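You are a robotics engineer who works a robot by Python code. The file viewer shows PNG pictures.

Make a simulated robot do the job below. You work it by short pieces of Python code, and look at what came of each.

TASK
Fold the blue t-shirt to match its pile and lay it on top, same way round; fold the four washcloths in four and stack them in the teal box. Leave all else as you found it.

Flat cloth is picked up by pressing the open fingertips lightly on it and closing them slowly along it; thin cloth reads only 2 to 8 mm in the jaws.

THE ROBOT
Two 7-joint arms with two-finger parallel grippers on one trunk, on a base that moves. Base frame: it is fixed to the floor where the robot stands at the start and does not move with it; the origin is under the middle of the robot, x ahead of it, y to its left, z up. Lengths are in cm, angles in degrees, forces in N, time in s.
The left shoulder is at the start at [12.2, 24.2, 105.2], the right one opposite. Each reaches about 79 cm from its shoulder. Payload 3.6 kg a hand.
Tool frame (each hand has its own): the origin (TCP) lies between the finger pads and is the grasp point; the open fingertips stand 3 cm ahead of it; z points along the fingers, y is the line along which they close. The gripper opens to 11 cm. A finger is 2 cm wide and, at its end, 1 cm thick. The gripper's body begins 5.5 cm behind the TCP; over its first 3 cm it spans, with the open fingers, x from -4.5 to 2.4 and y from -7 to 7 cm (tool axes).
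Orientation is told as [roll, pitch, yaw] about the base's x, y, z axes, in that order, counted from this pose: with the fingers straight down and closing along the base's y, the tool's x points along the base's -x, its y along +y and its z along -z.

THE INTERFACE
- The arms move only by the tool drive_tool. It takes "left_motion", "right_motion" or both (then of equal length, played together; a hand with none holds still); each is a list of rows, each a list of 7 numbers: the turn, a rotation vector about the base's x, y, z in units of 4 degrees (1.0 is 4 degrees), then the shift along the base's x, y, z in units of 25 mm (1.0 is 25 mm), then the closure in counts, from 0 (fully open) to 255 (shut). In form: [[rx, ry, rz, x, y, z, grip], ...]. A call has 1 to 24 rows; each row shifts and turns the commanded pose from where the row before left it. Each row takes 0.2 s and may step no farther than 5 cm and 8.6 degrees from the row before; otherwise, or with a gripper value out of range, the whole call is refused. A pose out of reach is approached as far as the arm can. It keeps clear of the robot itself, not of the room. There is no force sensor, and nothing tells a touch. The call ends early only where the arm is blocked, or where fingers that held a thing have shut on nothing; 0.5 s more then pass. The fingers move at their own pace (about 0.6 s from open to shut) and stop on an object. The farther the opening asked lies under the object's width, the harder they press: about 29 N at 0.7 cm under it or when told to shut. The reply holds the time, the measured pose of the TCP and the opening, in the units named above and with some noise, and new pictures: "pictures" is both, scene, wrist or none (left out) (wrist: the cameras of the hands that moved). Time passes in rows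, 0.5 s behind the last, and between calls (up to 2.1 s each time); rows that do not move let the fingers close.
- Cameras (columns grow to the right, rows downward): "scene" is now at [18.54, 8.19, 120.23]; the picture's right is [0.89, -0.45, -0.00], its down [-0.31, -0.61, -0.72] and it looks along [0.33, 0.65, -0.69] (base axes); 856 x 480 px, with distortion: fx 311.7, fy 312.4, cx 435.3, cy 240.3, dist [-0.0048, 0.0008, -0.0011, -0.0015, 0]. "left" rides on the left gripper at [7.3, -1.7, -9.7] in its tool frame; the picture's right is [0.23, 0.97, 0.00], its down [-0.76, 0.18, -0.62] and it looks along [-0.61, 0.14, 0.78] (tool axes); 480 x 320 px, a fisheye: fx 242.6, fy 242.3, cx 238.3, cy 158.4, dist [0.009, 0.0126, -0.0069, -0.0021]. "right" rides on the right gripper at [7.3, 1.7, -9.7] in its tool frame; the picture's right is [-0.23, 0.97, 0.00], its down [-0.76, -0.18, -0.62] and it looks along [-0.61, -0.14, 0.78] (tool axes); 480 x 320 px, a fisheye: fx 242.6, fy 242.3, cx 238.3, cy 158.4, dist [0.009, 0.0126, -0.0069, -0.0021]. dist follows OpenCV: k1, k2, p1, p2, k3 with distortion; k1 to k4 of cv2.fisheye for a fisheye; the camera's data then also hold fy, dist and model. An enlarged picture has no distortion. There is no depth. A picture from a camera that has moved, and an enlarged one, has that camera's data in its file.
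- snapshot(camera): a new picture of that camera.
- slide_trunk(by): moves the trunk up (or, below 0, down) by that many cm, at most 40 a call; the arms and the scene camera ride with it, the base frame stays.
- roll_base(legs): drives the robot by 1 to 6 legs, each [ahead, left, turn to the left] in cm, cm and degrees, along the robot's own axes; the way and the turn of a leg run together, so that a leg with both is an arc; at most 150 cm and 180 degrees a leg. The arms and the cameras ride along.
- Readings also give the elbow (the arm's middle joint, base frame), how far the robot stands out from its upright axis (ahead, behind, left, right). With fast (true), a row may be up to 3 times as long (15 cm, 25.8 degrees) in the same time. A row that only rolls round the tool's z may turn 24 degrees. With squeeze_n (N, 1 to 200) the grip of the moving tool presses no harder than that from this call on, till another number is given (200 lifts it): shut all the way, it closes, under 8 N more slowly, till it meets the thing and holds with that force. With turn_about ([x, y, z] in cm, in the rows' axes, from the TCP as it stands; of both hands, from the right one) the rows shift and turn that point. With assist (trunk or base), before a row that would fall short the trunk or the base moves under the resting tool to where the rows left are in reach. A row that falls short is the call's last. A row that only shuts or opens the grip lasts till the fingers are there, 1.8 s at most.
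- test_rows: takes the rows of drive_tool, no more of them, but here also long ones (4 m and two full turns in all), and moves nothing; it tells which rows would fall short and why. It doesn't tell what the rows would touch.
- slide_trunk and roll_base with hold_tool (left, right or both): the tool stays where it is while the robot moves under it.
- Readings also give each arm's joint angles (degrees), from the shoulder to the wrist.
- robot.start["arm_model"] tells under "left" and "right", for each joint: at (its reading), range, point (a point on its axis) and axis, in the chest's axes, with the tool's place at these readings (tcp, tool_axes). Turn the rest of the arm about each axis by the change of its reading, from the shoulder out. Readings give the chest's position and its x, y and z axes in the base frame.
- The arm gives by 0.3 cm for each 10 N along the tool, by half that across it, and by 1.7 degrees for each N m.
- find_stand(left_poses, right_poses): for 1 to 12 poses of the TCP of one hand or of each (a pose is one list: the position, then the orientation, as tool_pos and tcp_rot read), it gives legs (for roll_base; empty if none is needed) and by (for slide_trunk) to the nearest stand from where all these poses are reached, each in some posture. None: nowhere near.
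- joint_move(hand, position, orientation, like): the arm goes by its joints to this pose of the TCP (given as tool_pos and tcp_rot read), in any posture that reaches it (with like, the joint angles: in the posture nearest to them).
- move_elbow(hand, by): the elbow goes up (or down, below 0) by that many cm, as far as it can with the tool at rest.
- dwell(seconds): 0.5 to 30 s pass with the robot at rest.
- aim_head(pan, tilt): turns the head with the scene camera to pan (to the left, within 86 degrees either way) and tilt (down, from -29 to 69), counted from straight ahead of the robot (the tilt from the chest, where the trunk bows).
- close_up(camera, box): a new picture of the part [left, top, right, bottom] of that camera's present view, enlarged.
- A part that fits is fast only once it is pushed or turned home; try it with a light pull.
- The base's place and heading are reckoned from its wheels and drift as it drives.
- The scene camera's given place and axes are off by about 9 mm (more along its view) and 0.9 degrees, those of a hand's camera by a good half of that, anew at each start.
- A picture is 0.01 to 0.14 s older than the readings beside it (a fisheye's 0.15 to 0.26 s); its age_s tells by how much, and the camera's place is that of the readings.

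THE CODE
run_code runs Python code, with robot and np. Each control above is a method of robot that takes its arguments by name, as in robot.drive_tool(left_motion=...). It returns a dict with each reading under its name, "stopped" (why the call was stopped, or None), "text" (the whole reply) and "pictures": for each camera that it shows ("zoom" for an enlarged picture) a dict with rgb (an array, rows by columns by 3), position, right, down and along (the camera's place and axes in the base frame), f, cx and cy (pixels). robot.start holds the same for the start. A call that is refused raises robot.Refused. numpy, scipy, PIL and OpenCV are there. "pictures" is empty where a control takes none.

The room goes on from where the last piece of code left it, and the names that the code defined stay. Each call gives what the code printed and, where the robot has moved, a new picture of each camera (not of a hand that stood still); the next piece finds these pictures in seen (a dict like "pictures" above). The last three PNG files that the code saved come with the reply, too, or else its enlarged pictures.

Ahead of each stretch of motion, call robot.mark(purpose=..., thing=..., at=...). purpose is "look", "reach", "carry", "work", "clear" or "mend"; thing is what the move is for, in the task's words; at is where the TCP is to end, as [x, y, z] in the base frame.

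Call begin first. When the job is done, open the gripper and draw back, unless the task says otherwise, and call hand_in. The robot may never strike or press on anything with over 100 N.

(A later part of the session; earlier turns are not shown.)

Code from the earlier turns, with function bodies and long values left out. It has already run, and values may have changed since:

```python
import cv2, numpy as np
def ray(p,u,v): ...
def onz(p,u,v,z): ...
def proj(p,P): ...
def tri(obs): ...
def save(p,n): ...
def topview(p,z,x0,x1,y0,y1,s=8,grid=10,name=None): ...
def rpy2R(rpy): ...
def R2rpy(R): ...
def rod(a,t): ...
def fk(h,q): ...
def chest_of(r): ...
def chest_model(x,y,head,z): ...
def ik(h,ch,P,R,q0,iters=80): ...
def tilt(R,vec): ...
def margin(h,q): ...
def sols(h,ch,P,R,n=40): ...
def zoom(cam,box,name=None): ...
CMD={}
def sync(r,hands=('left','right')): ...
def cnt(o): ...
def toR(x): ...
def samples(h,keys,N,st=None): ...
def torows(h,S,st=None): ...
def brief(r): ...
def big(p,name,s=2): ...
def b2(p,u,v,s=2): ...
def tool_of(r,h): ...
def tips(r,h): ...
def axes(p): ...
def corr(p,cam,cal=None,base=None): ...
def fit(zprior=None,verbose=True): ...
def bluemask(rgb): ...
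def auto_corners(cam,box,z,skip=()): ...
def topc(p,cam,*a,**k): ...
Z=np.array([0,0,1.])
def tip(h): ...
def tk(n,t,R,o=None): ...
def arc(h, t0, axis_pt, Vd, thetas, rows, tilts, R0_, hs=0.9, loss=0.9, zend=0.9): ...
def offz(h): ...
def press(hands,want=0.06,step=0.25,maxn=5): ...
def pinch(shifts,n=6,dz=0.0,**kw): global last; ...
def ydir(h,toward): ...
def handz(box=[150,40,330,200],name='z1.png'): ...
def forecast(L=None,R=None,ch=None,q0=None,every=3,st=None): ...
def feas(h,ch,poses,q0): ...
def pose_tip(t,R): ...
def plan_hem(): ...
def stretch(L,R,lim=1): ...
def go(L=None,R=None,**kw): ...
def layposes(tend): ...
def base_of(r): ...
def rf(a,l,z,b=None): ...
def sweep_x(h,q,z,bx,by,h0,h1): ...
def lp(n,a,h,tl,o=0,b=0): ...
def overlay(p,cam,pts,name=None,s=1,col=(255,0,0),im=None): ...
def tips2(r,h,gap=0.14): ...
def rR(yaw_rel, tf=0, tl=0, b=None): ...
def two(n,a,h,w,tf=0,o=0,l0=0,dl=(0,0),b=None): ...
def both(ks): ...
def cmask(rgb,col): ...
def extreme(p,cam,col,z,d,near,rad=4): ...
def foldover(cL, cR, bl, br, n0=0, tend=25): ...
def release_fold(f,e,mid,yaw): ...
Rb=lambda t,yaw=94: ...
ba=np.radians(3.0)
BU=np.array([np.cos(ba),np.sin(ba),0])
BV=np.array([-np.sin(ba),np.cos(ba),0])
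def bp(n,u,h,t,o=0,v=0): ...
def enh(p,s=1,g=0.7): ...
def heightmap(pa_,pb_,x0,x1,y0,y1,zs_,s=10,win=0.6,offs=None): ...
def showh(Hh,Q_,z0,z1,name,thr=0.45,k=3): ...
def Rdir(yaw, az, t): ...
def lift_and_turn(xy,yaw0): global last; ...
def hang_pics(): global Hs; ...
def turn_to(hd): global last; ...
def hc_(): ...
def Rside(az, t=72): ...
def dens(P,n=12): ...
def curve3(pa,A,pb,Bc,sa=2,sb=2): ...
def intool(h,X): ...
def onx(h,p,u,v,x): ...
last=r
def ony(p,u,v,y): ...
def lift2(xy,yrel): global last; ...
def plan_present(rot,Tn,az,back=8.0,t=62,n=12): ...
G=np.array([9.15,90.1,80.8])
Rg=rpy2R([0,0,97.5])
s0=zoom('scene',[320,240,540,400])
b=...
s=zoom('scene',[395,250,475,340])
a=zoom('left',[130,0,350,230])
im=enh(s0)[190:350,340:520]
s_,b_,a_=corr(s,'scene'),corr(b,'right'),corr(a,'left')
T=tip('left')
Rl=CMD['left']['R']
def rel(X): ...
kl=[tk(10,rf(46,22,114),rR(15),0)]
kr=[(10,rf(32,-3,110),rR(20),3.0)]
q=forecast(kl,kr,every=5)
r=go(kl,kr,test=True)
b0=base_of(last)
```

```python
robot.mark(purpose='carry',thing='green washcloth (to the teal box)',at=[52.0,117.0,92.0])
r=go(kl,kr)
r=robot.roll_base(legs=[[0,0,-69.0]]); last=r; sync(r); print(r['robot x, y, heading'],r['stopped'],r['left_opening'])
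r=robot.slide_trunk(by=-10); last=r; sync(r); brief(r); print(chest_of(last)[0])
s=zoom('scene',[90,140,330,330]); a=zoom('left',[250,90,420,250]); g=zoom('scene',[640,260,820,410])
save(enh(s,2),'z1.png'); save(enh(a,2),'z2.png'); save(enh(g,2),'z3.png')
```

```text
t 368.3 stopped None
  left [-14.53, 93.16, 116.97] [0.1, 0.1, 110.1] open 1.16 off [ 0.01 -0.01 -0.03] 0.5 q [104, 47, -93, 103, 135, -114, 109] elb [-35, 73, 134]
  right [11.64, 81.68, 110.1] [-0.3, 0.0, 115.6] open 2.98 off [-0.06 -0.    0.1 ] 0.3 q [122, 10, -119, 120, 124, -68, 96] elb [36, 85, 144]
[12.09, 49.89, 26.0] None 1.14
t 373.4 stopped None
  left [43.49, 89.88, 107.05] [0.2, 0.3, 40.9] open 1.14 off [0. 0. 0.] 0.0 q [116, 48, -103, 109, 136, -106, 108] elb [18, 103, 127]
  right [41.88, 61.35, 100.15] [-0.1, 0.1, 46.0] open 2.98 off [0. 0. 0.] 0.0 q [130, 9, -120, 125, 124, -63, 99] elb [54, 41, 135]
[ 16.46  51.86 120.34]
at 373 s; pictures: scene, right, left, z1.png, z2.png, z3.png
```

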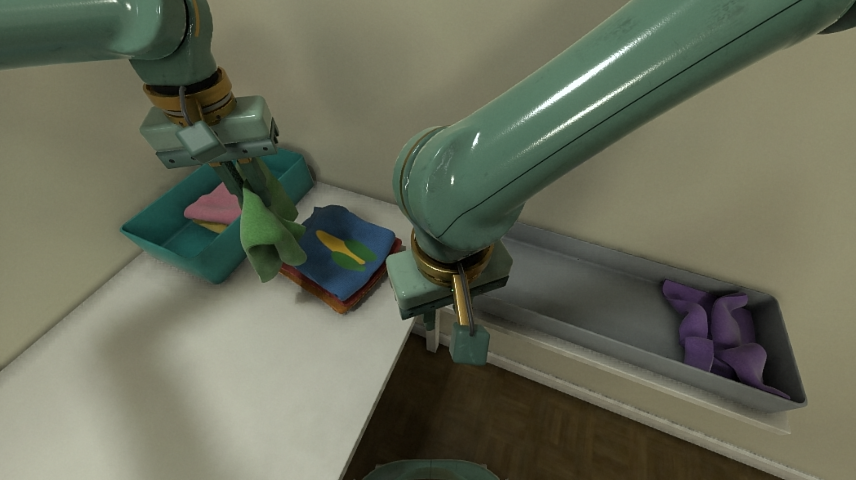

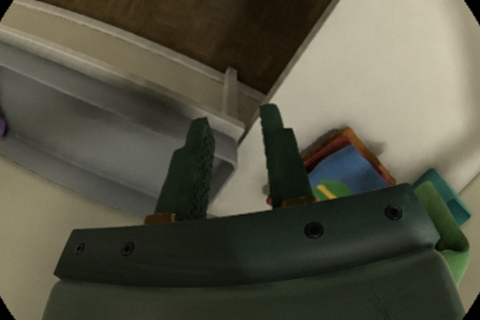

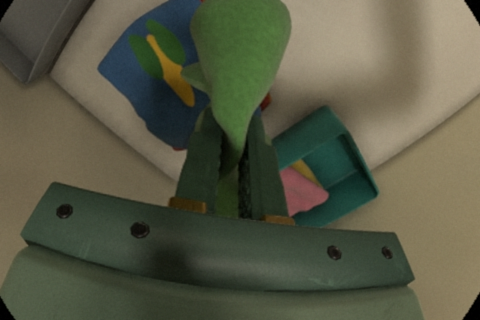

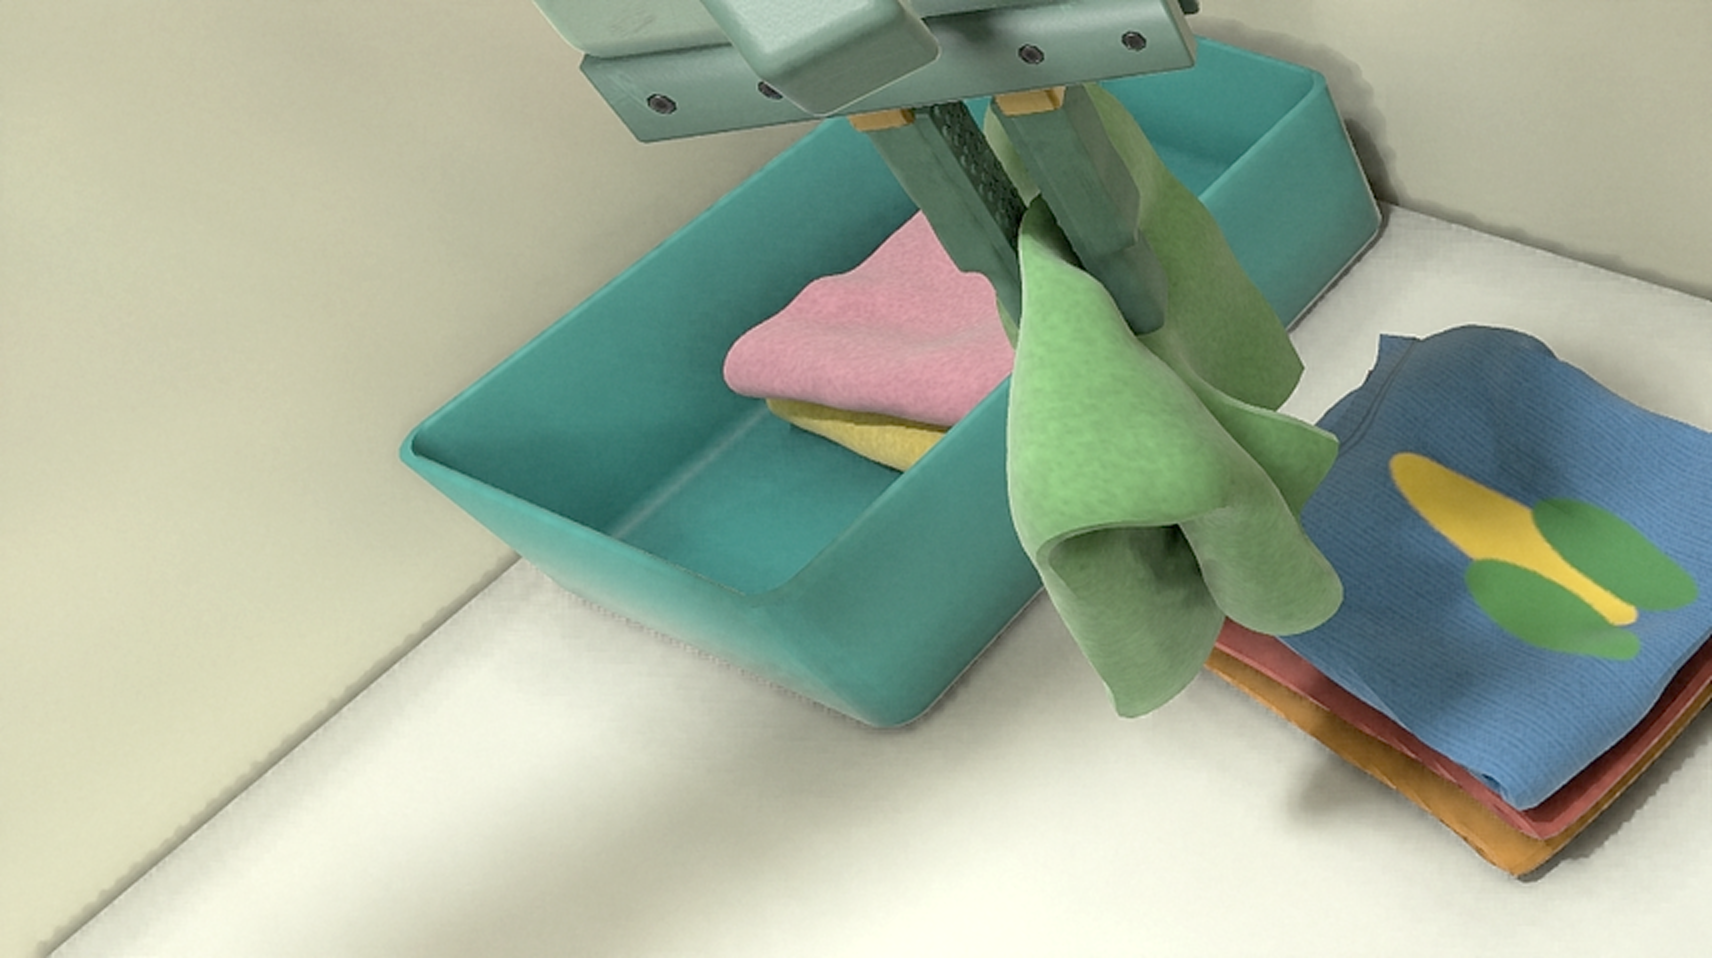

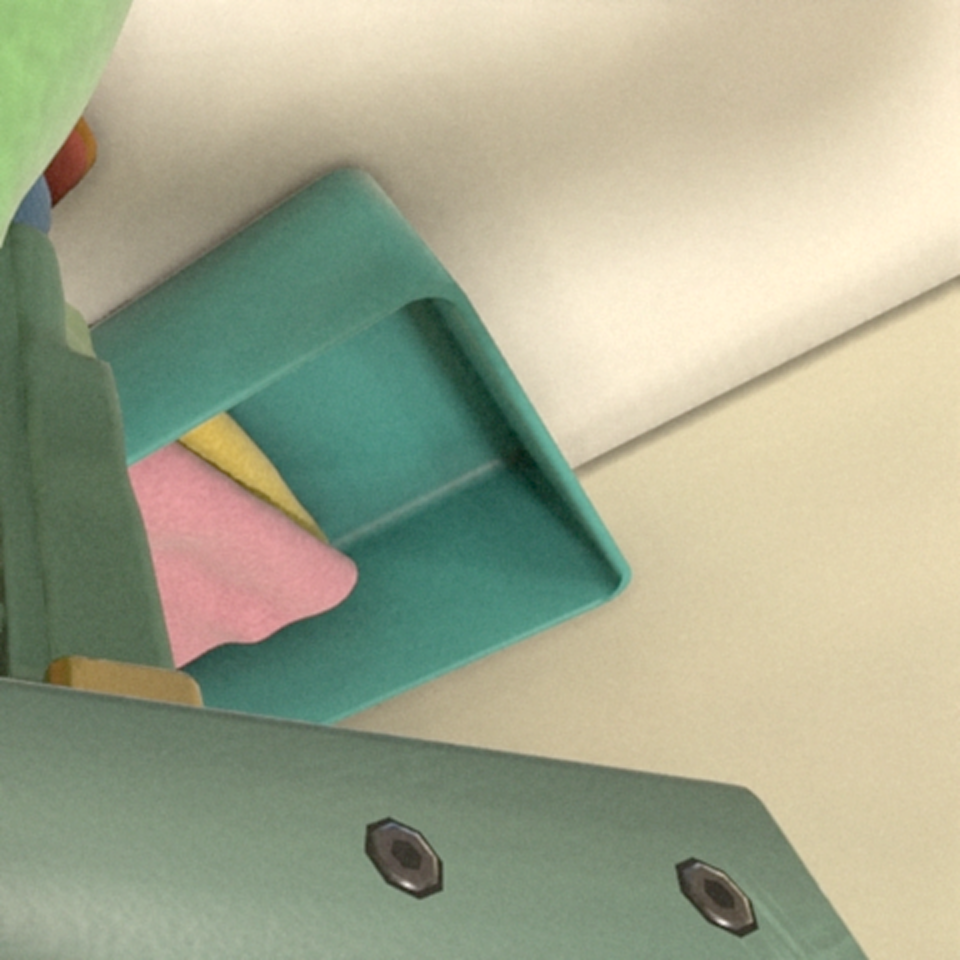

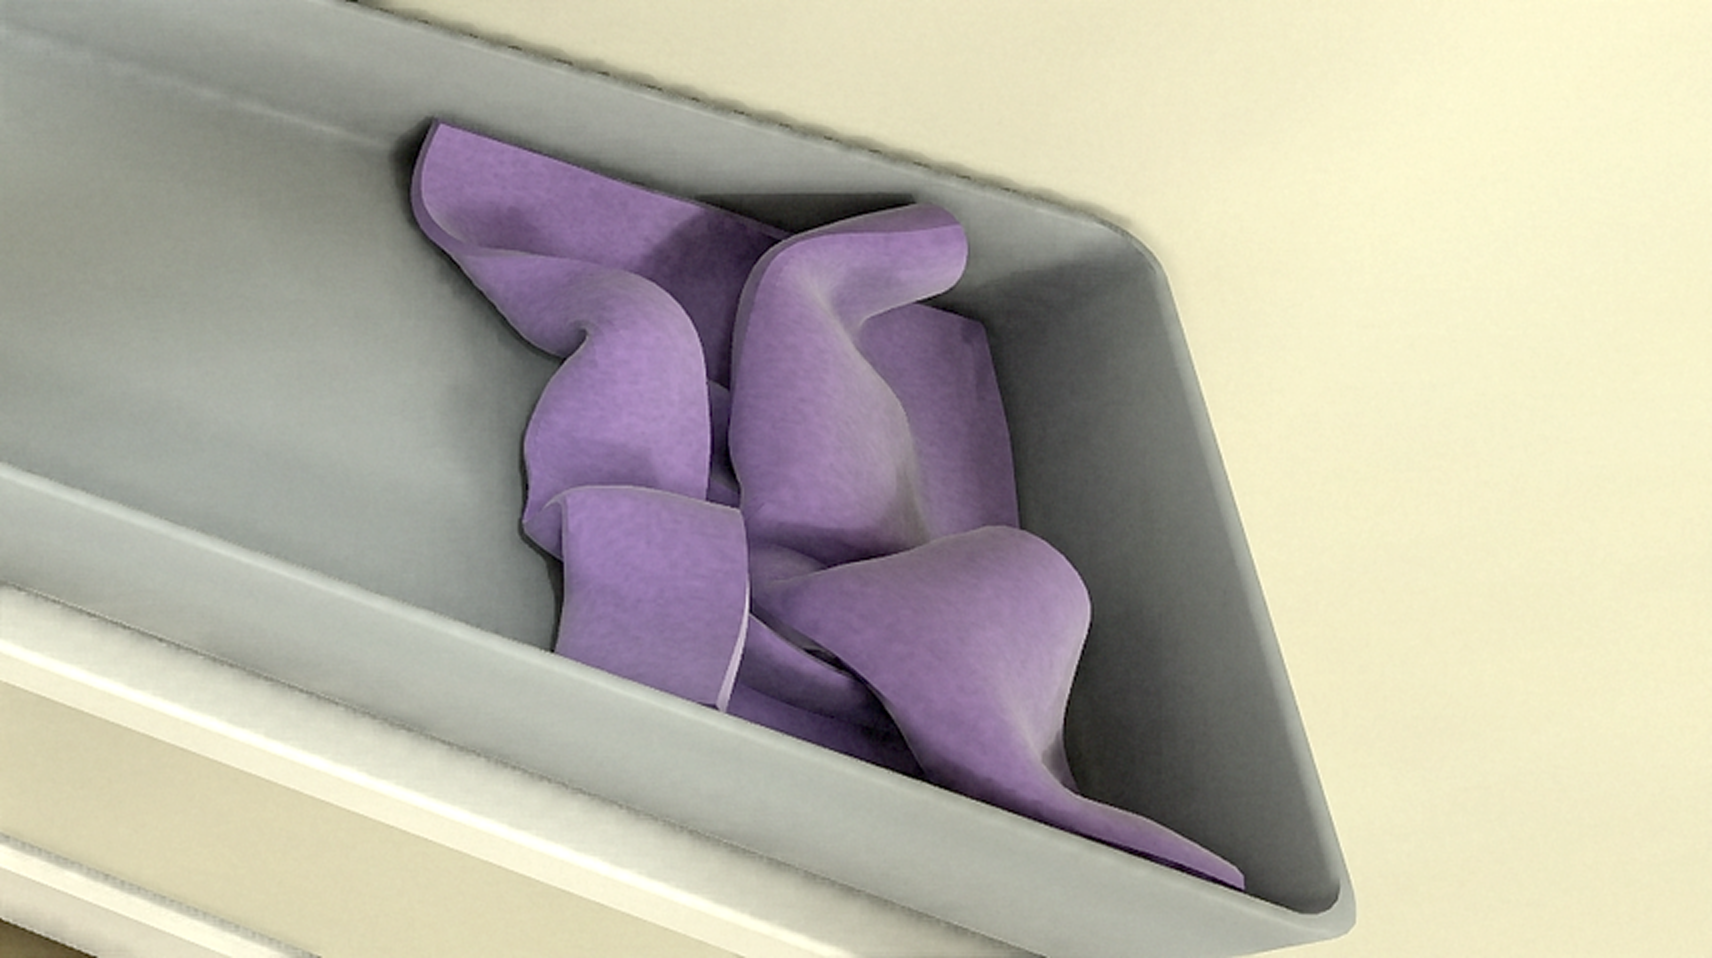

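```python
s_,a_,g_=corr(s,'scene'),corr(a,'left'),corr(g,'scene')
for nm,uv in (('far-left',(405,450)),('near-left in',(755,597)),('near mid in',(905,472)),('near mid in2',(1010,378)),('near-right',(1318,77)),('far mid',(835,120))): print(nm,onz(*b2(s_,*uv),88.5))
for uv in [(430,298),(222,413),(130,465),(626,580),(330,722)]: print('left cam rim',onz(*b2(a_,*uv),88.5))
print('pink roll',tri([b2(s_,726,372),b2(a_,357,575)]))
print('purple corners',[np.round(onz(*b2(g_,u,v),z),1) for u,v,z in [(440,124,83),(1243,880,84),(983,323,81),(720,708,84)]])
```

```text
far-left [ 35.11 125.42  88.5 ]
near-left in [ 36.09 107.97  88.5 ]
near mid in [ 42.36 107.75  88.5 ]
near mid in2 [ 47.48 107.83  88.5 ]
near-right [ 67.31 109.35  88.5 ]
far mid [ 55.59 126.8   88.5 ]
left cam rim [ 36.87 107.    88.5 ]
left cam rim [ 44.28 107.19  88.5 ]
left cam rim [ 48.   107.33  88.5 ]
left cam rim [ 35.48 123.91  88.5 ]
left cam rim [ 48.52 125.5   88.5 ]
pink roll (array([ 44.01, 120.81,  86.05]), [0.41, 0.41])
purple corners [array([72.4, 29.2, 83. ]), array([57.5, 12.5, 84. ]), array([73.7, 13.7, 81. ]), array([56.6, 23.2, 84. ])]
at 373 s; pictures: none, as the robot has not moved
```

```python
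BX=np.array([51.3,116.8,80.4]); YO=-5
def bp(n,u,h,t,o=0,v=0): return tk(n,BX+u*BU+v*BV+h*Z,Rb(t,90+np.degrees(ba)+YO),o)
kl=[tk(6,[48,105,106],Rb(12,68),0),bp(12,6.5,24.5,35,0,1.0)]
q=forecast(kl,None,every=6); r=go(kl,None,test=True)
if 'every row is in reach' in r['text']:
    r=go(kl,None)
    s=zoom('scene',[130,60,330,260]); pl=zoom('left',[190,0,470,240])
    save(enh(s,2),'z1.png'); save(enh(pl,2),'z2.png')
```

```text
left 6 [ 113   55  -99   82  133 -100  100] err 0.0 elbow [ 15. 105. 125.]
left 12 [100  44 -89  43 128 -74  78] err 0.0 elbow [ 21. 103. 121.]
left elbow max x 20.9 min z 121.3
left max step 3.5 max turn 5.8
every row is in reach
t 377.1 stopped None
  left [55.94, 118.36, 107.2] [-35.2, -0.5, 87.9] open 1.12 off [-0.08  0.16 -0.16] 0.5 q [99, 45, -87, 44, 126, -74, 78] elb [21, 103, 121]
  right [41.91, 61.4, 100.06] [-0.1, 0.2, 46.0] open 2.98 off [ 0.03  0.05 -0.09] 0.1 q [130, 9, -120, 124, 124, -63, 99] elb [54, 41, 135]
at 377 s; pictures: scene, left, z1.png, z2.png
```

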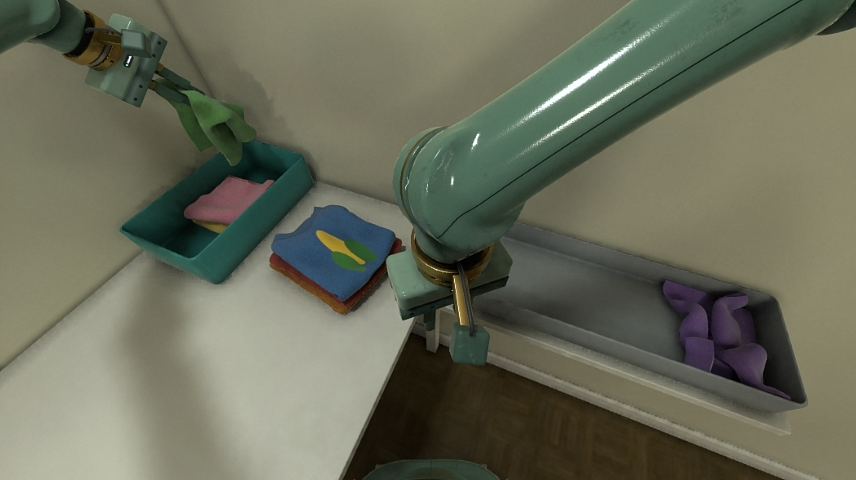

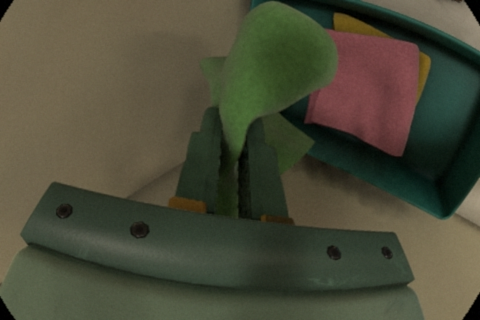

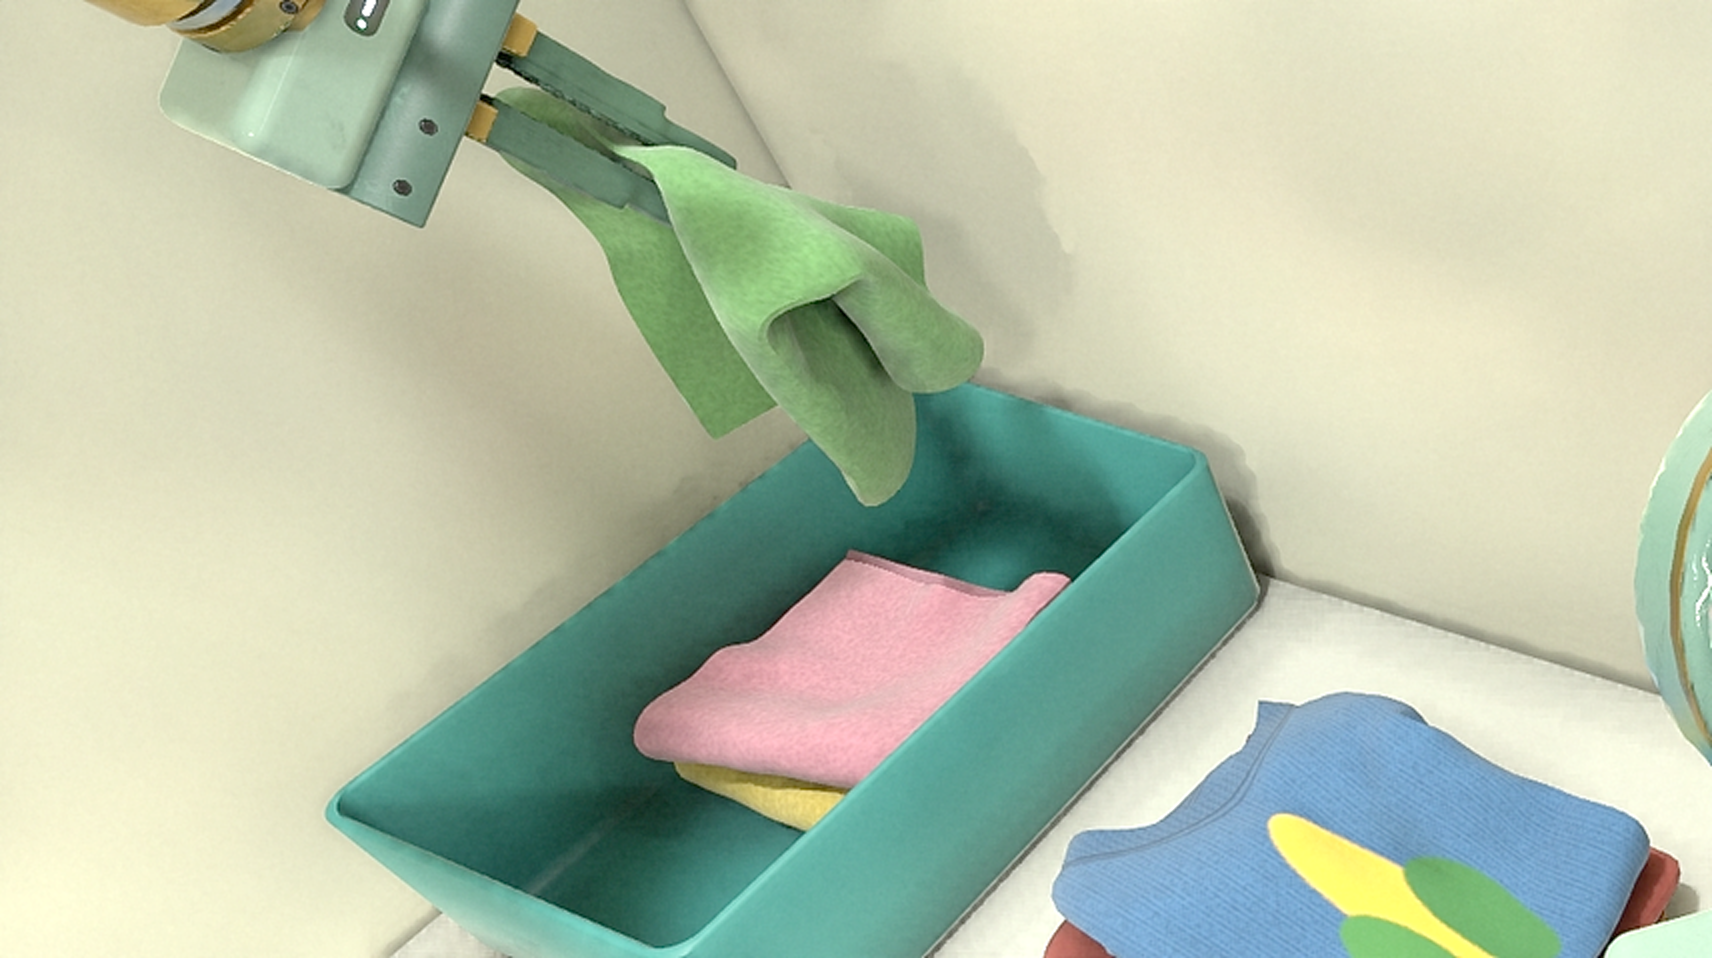

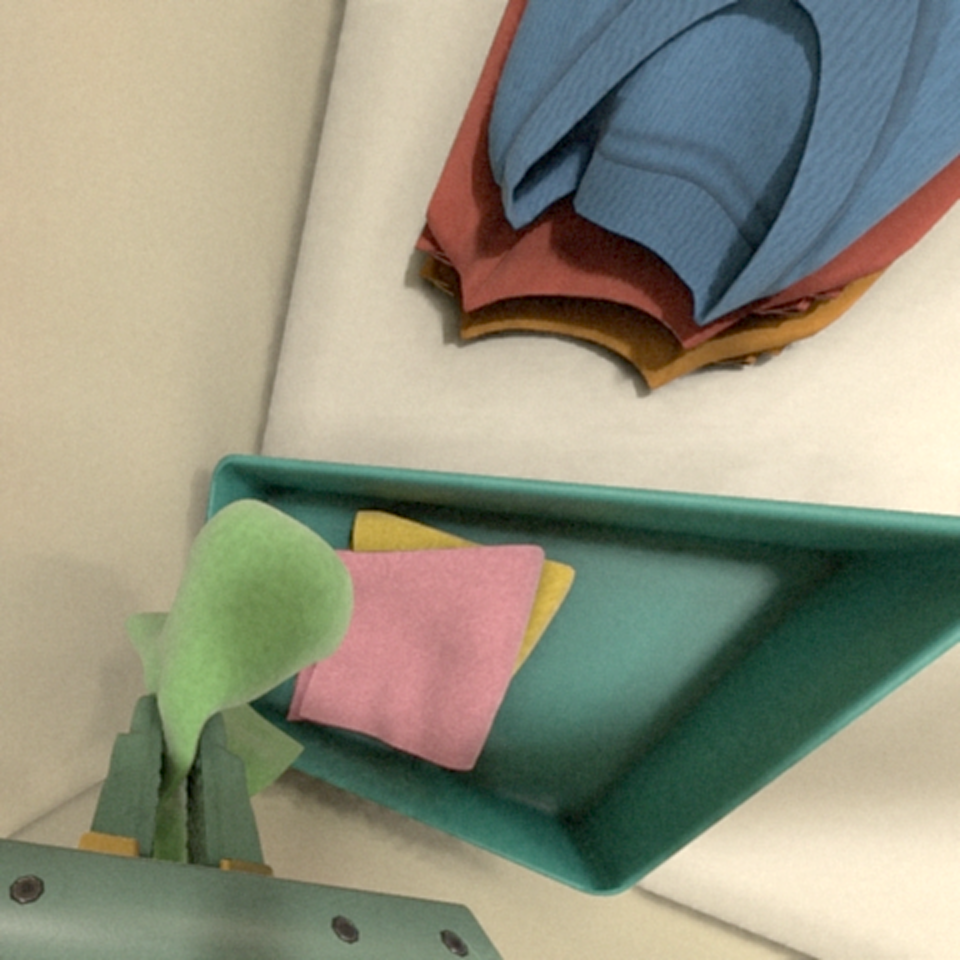

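```python
s_,a_=corr(s,'scene'),corr(pl,'left'); T=tip('left'); print('tip',T)
X,e=tri([b2(s_,715,437),b2(a_,303,748)]); print('far lower corner',X,e,X-T)
X,e=tri([b2(s_,912,220),b2(a_,128,622)]); print('pleat',X,e,X-T)
for y in (111,112.5,114): print('near lower',y,ony(*b2(s_,870,503),y)-T,'near upper',ony(*b2(s_,950,388),y)-T,'top',ony(*b2(s_,800,305),y-1)-T)
for uv,z in [((543,547),86),((470,769),85),((289,719),83.8),((573,570),82.5),((357,513),82.3)]: print('stack',onz(*b2(a_,*uv),z))
print('pink far corner',tri([b2(s_,850,551),b2(a_,289,719)]))
topc(pl,'left',88.5,32,70,102,130,s=24,grid=2,name='z2.png')
```

```text
tip [ 57.74 118.14 104.9 ]
far lower corner [ 54.55 122.42  94.01] [0.06, 0.06] [ -3.19   4.28 -10.89]
pleat [ 64.23 116.82 100.44] [0.19, 0.19] [ 6.49 -1.32 -4.46]
near lower 111 [-4.57 -7.14 -9.45] near upper [ 0.82 -7.14 -7.55] top [-3.29 -8.14 -1.2 ]
near lower 112.5 [ -3.85  -5.64 -10.5 ] near upper [ 1.68 -5.64 -8.55] top [-2.52 -6.64 -2.05]
near lower 114 [ -3.13  -4.14 -11.56] near upper [ 2.55 -4.14 -9.55] top [-1.76 -5.14 -2.89]
stack [ 48.72 109.74  86.  ]
stack [ 44.63 122.8   85.  ]
stack [ 58.53 125.54  83.8 ]
stack [ 46.43 110.32  82.5 ]
stack [ 59.8  109.66  82.3 ]
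pink far corner (array([ 58.31, 125.7 ,  83.65]), [0.27, 0.27])
at 377 s; pictures: z2.png
```

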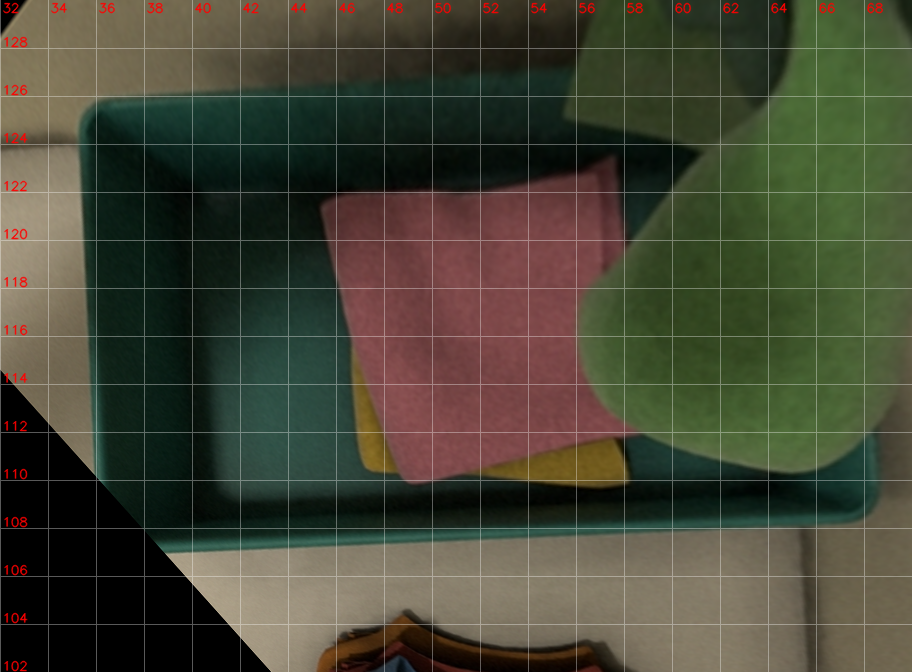

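```python
kl=[bp(3,9.8,19.5,42,0,1.2),bp(6,11.3,15.0,45,0,1.2),bp(8,10.4,13.8,45,0,1.2),bp(13,4.4,13.4,44,0,1.5)]
q=forecast(kl,None,every=3); r=go(kl,None,test=True)
if 'every row is in reach' in r['text']:
    robot.mark(purpose='carry',thing='green washcloth (onto the stack in the teal box)',at=[float(v) for v in bp(1,-2.0,7.0,35,0,1.8)[1]])
    r=go(kl,None)
    s=zoom('scene',[150,100,330,260]); pl=zoom('left',[130,0,430,240])
    save(enh(s,2),'z1.png'); save(enh(pl,2),'z2.png')
```

```text
left 3 [ 91  39 -82  34 128 -64  65] err 0.0 elbow [ 23. 102. 118.]
left 6 [ 86  31 -77  19 132 -60  51] err 0.0 elbow [ 27.  99. 115.]
left 9 [ 83  40 -79  34 130 -55  55] err 0.0 elbow [ 23. 101. 114.]
left 12 [ 82  52 -81  52 126 -51  61] err 0.0 elbow [ 17. 104. 115.]
left 13 [ 81  53 -82  53 126 -51  62] err 0.0 elbow [ 16. 104. 115.]
left elbow max x 26.5 min z 114.2
left max step 2.52 max turn 2.7
every row is in reach
t 381.9 stopped None
  left [53.57, 118.63, 95.81] [-44.3, -0.3, 88.3] open 1.12 off [ 0.04  0.03 -0.15] 0.5 q [82, 53, -84, 54, 127, -49, 61] elb [16, 104, 115]
  right [41.93, 61.39, 100.05] [-0.1, 0.2, 46.0] open 2.98 off [ 0.05  0.04 -0.1 ] 0.1 q [129, 8, -120, 124, 124, -63, 99] elb [54, 41, 135]
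at 382 s; pictures: scene, left, z1.png, z2.png
```

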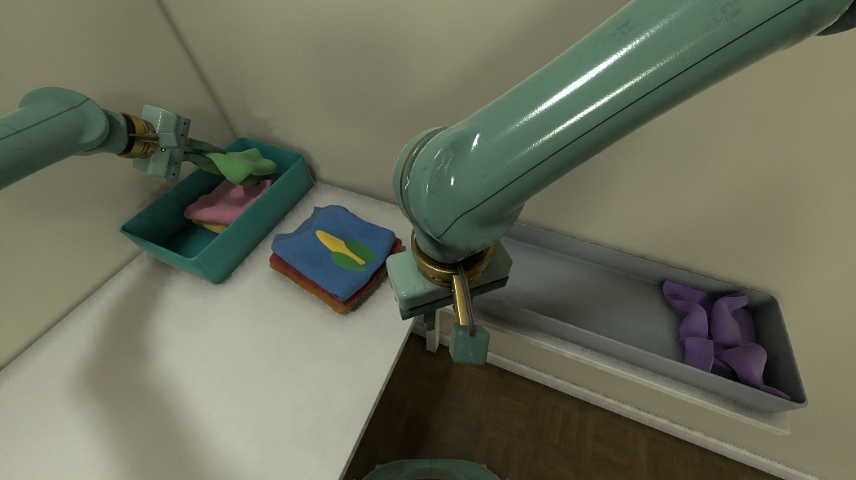

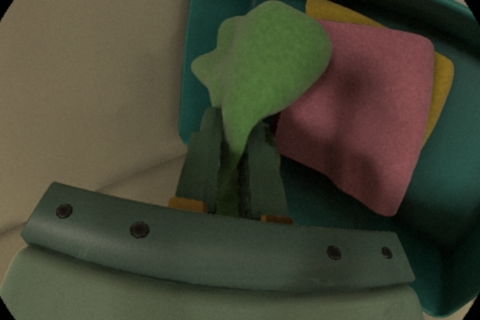

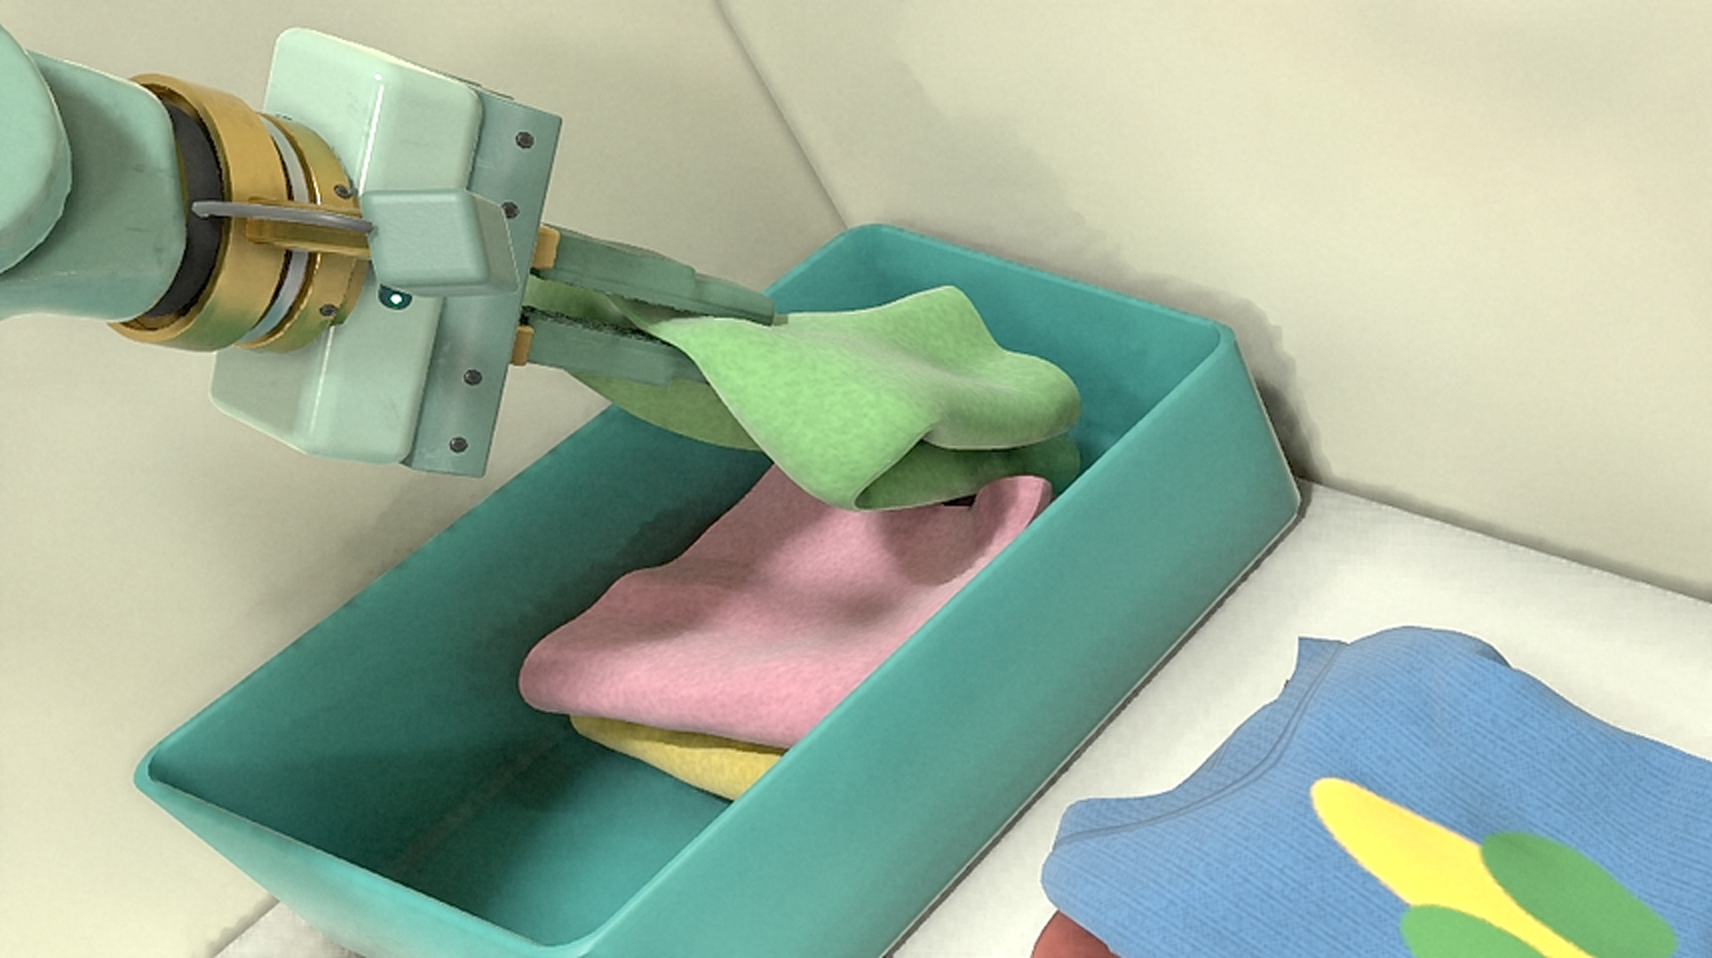

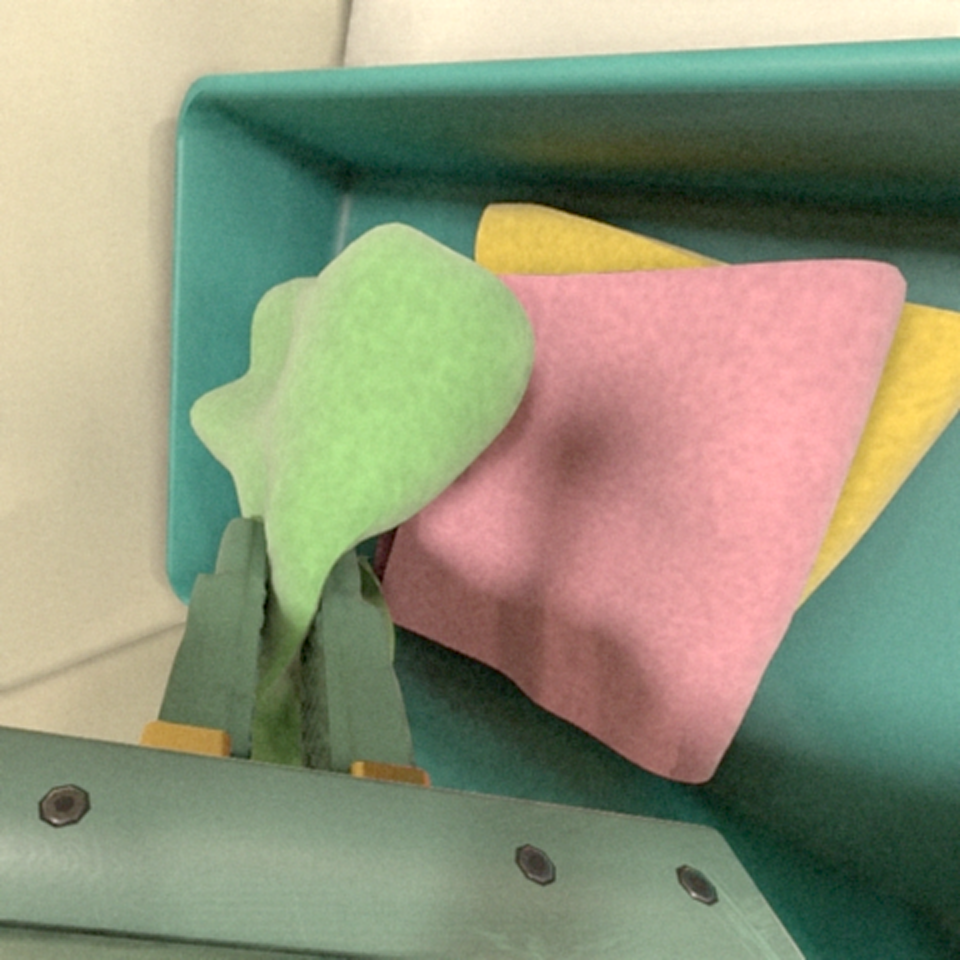

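```python
s2=zoom('scene',[215,155,295,215]); a2=zoom('left',[230,80,330,180]); save(enh(s2,2,0.55),'z1.png'); save(enh(a2,2,0.55),'z2.png')
b2_=zoom('right',[400,150,480,300]); save(enh(b2_,2),'z3.png')
```

```text
at 382 s; pictures: z1.png, z2.png, z3.png
```

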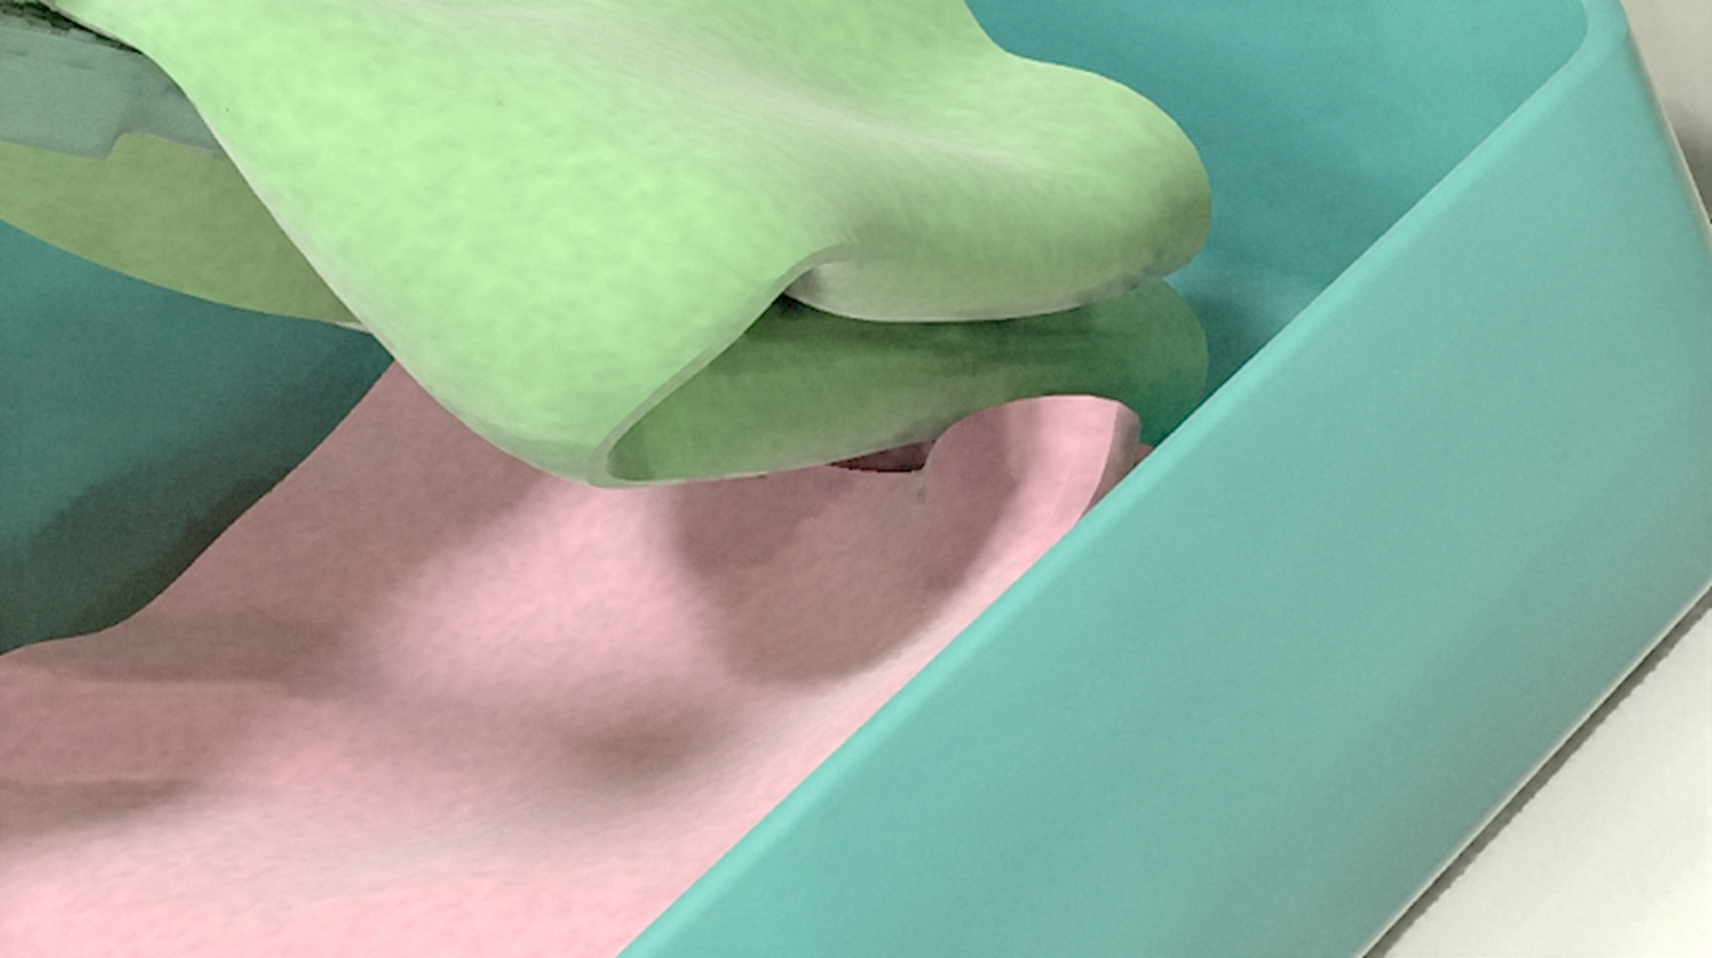

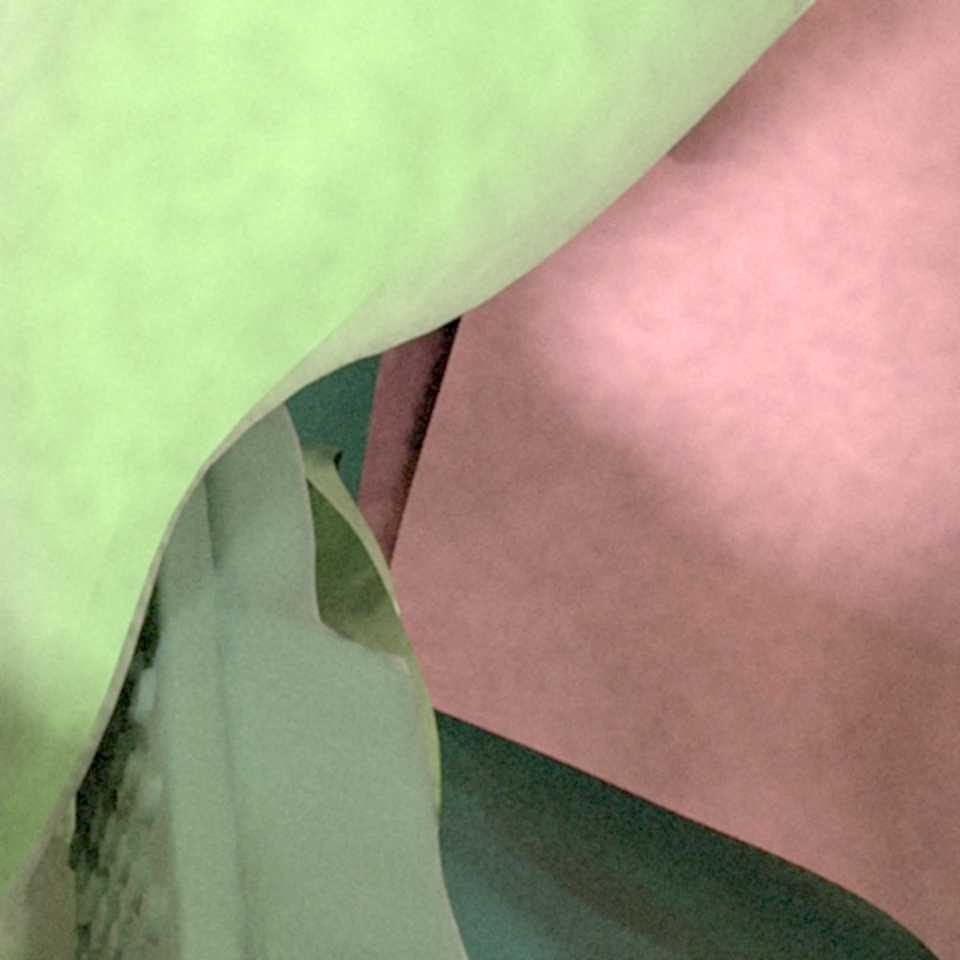

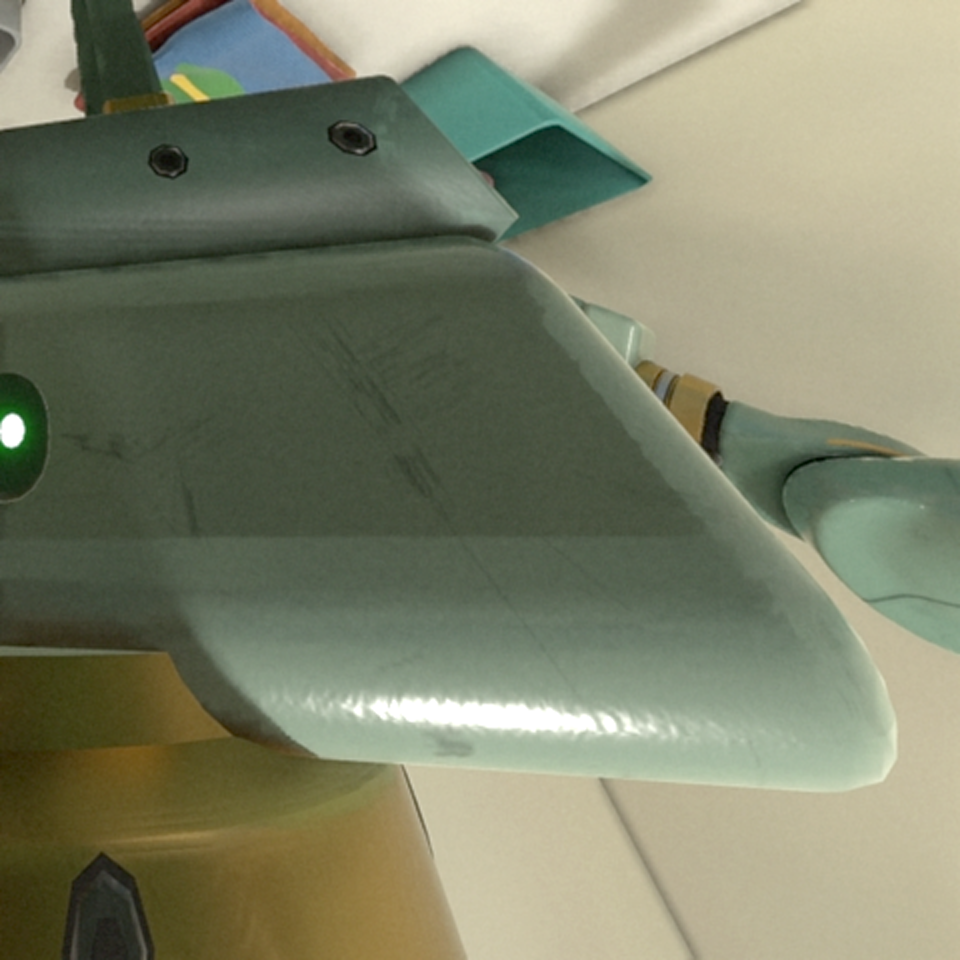

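```python
kl=[bp(4,1.8,13.3,44,0,1.3)]
r=go(kl,None)
s=zoom('scene',[170,120,320,240]); pl=zoom('left',[130,0,430,240])
save(enh(s,2),'z1.png'); save(enh(pl,2),'z2.png')
```

```text
t 384.3 stopped None
  left [51.1, 118.25, 95.84] [-44.2, -0.3, 88.2] open 1.12 off [ 0.15 -0.02 -0.02] 0.4 q [82, 59, -84, 62, 125, -47, 63] elb [13, 105, 115]
  right [41.92, 61.39, 100.05] [-0.1, 0.2, 46.0] open 2.98 off [ 0.04  0.04 -0.1 ] 0.1 q [129, 8, -120, 124, 124, -63, 99] elb [54, 41, 135]
at 384 s; pictures: scene, left, z1.png, z2.png
```

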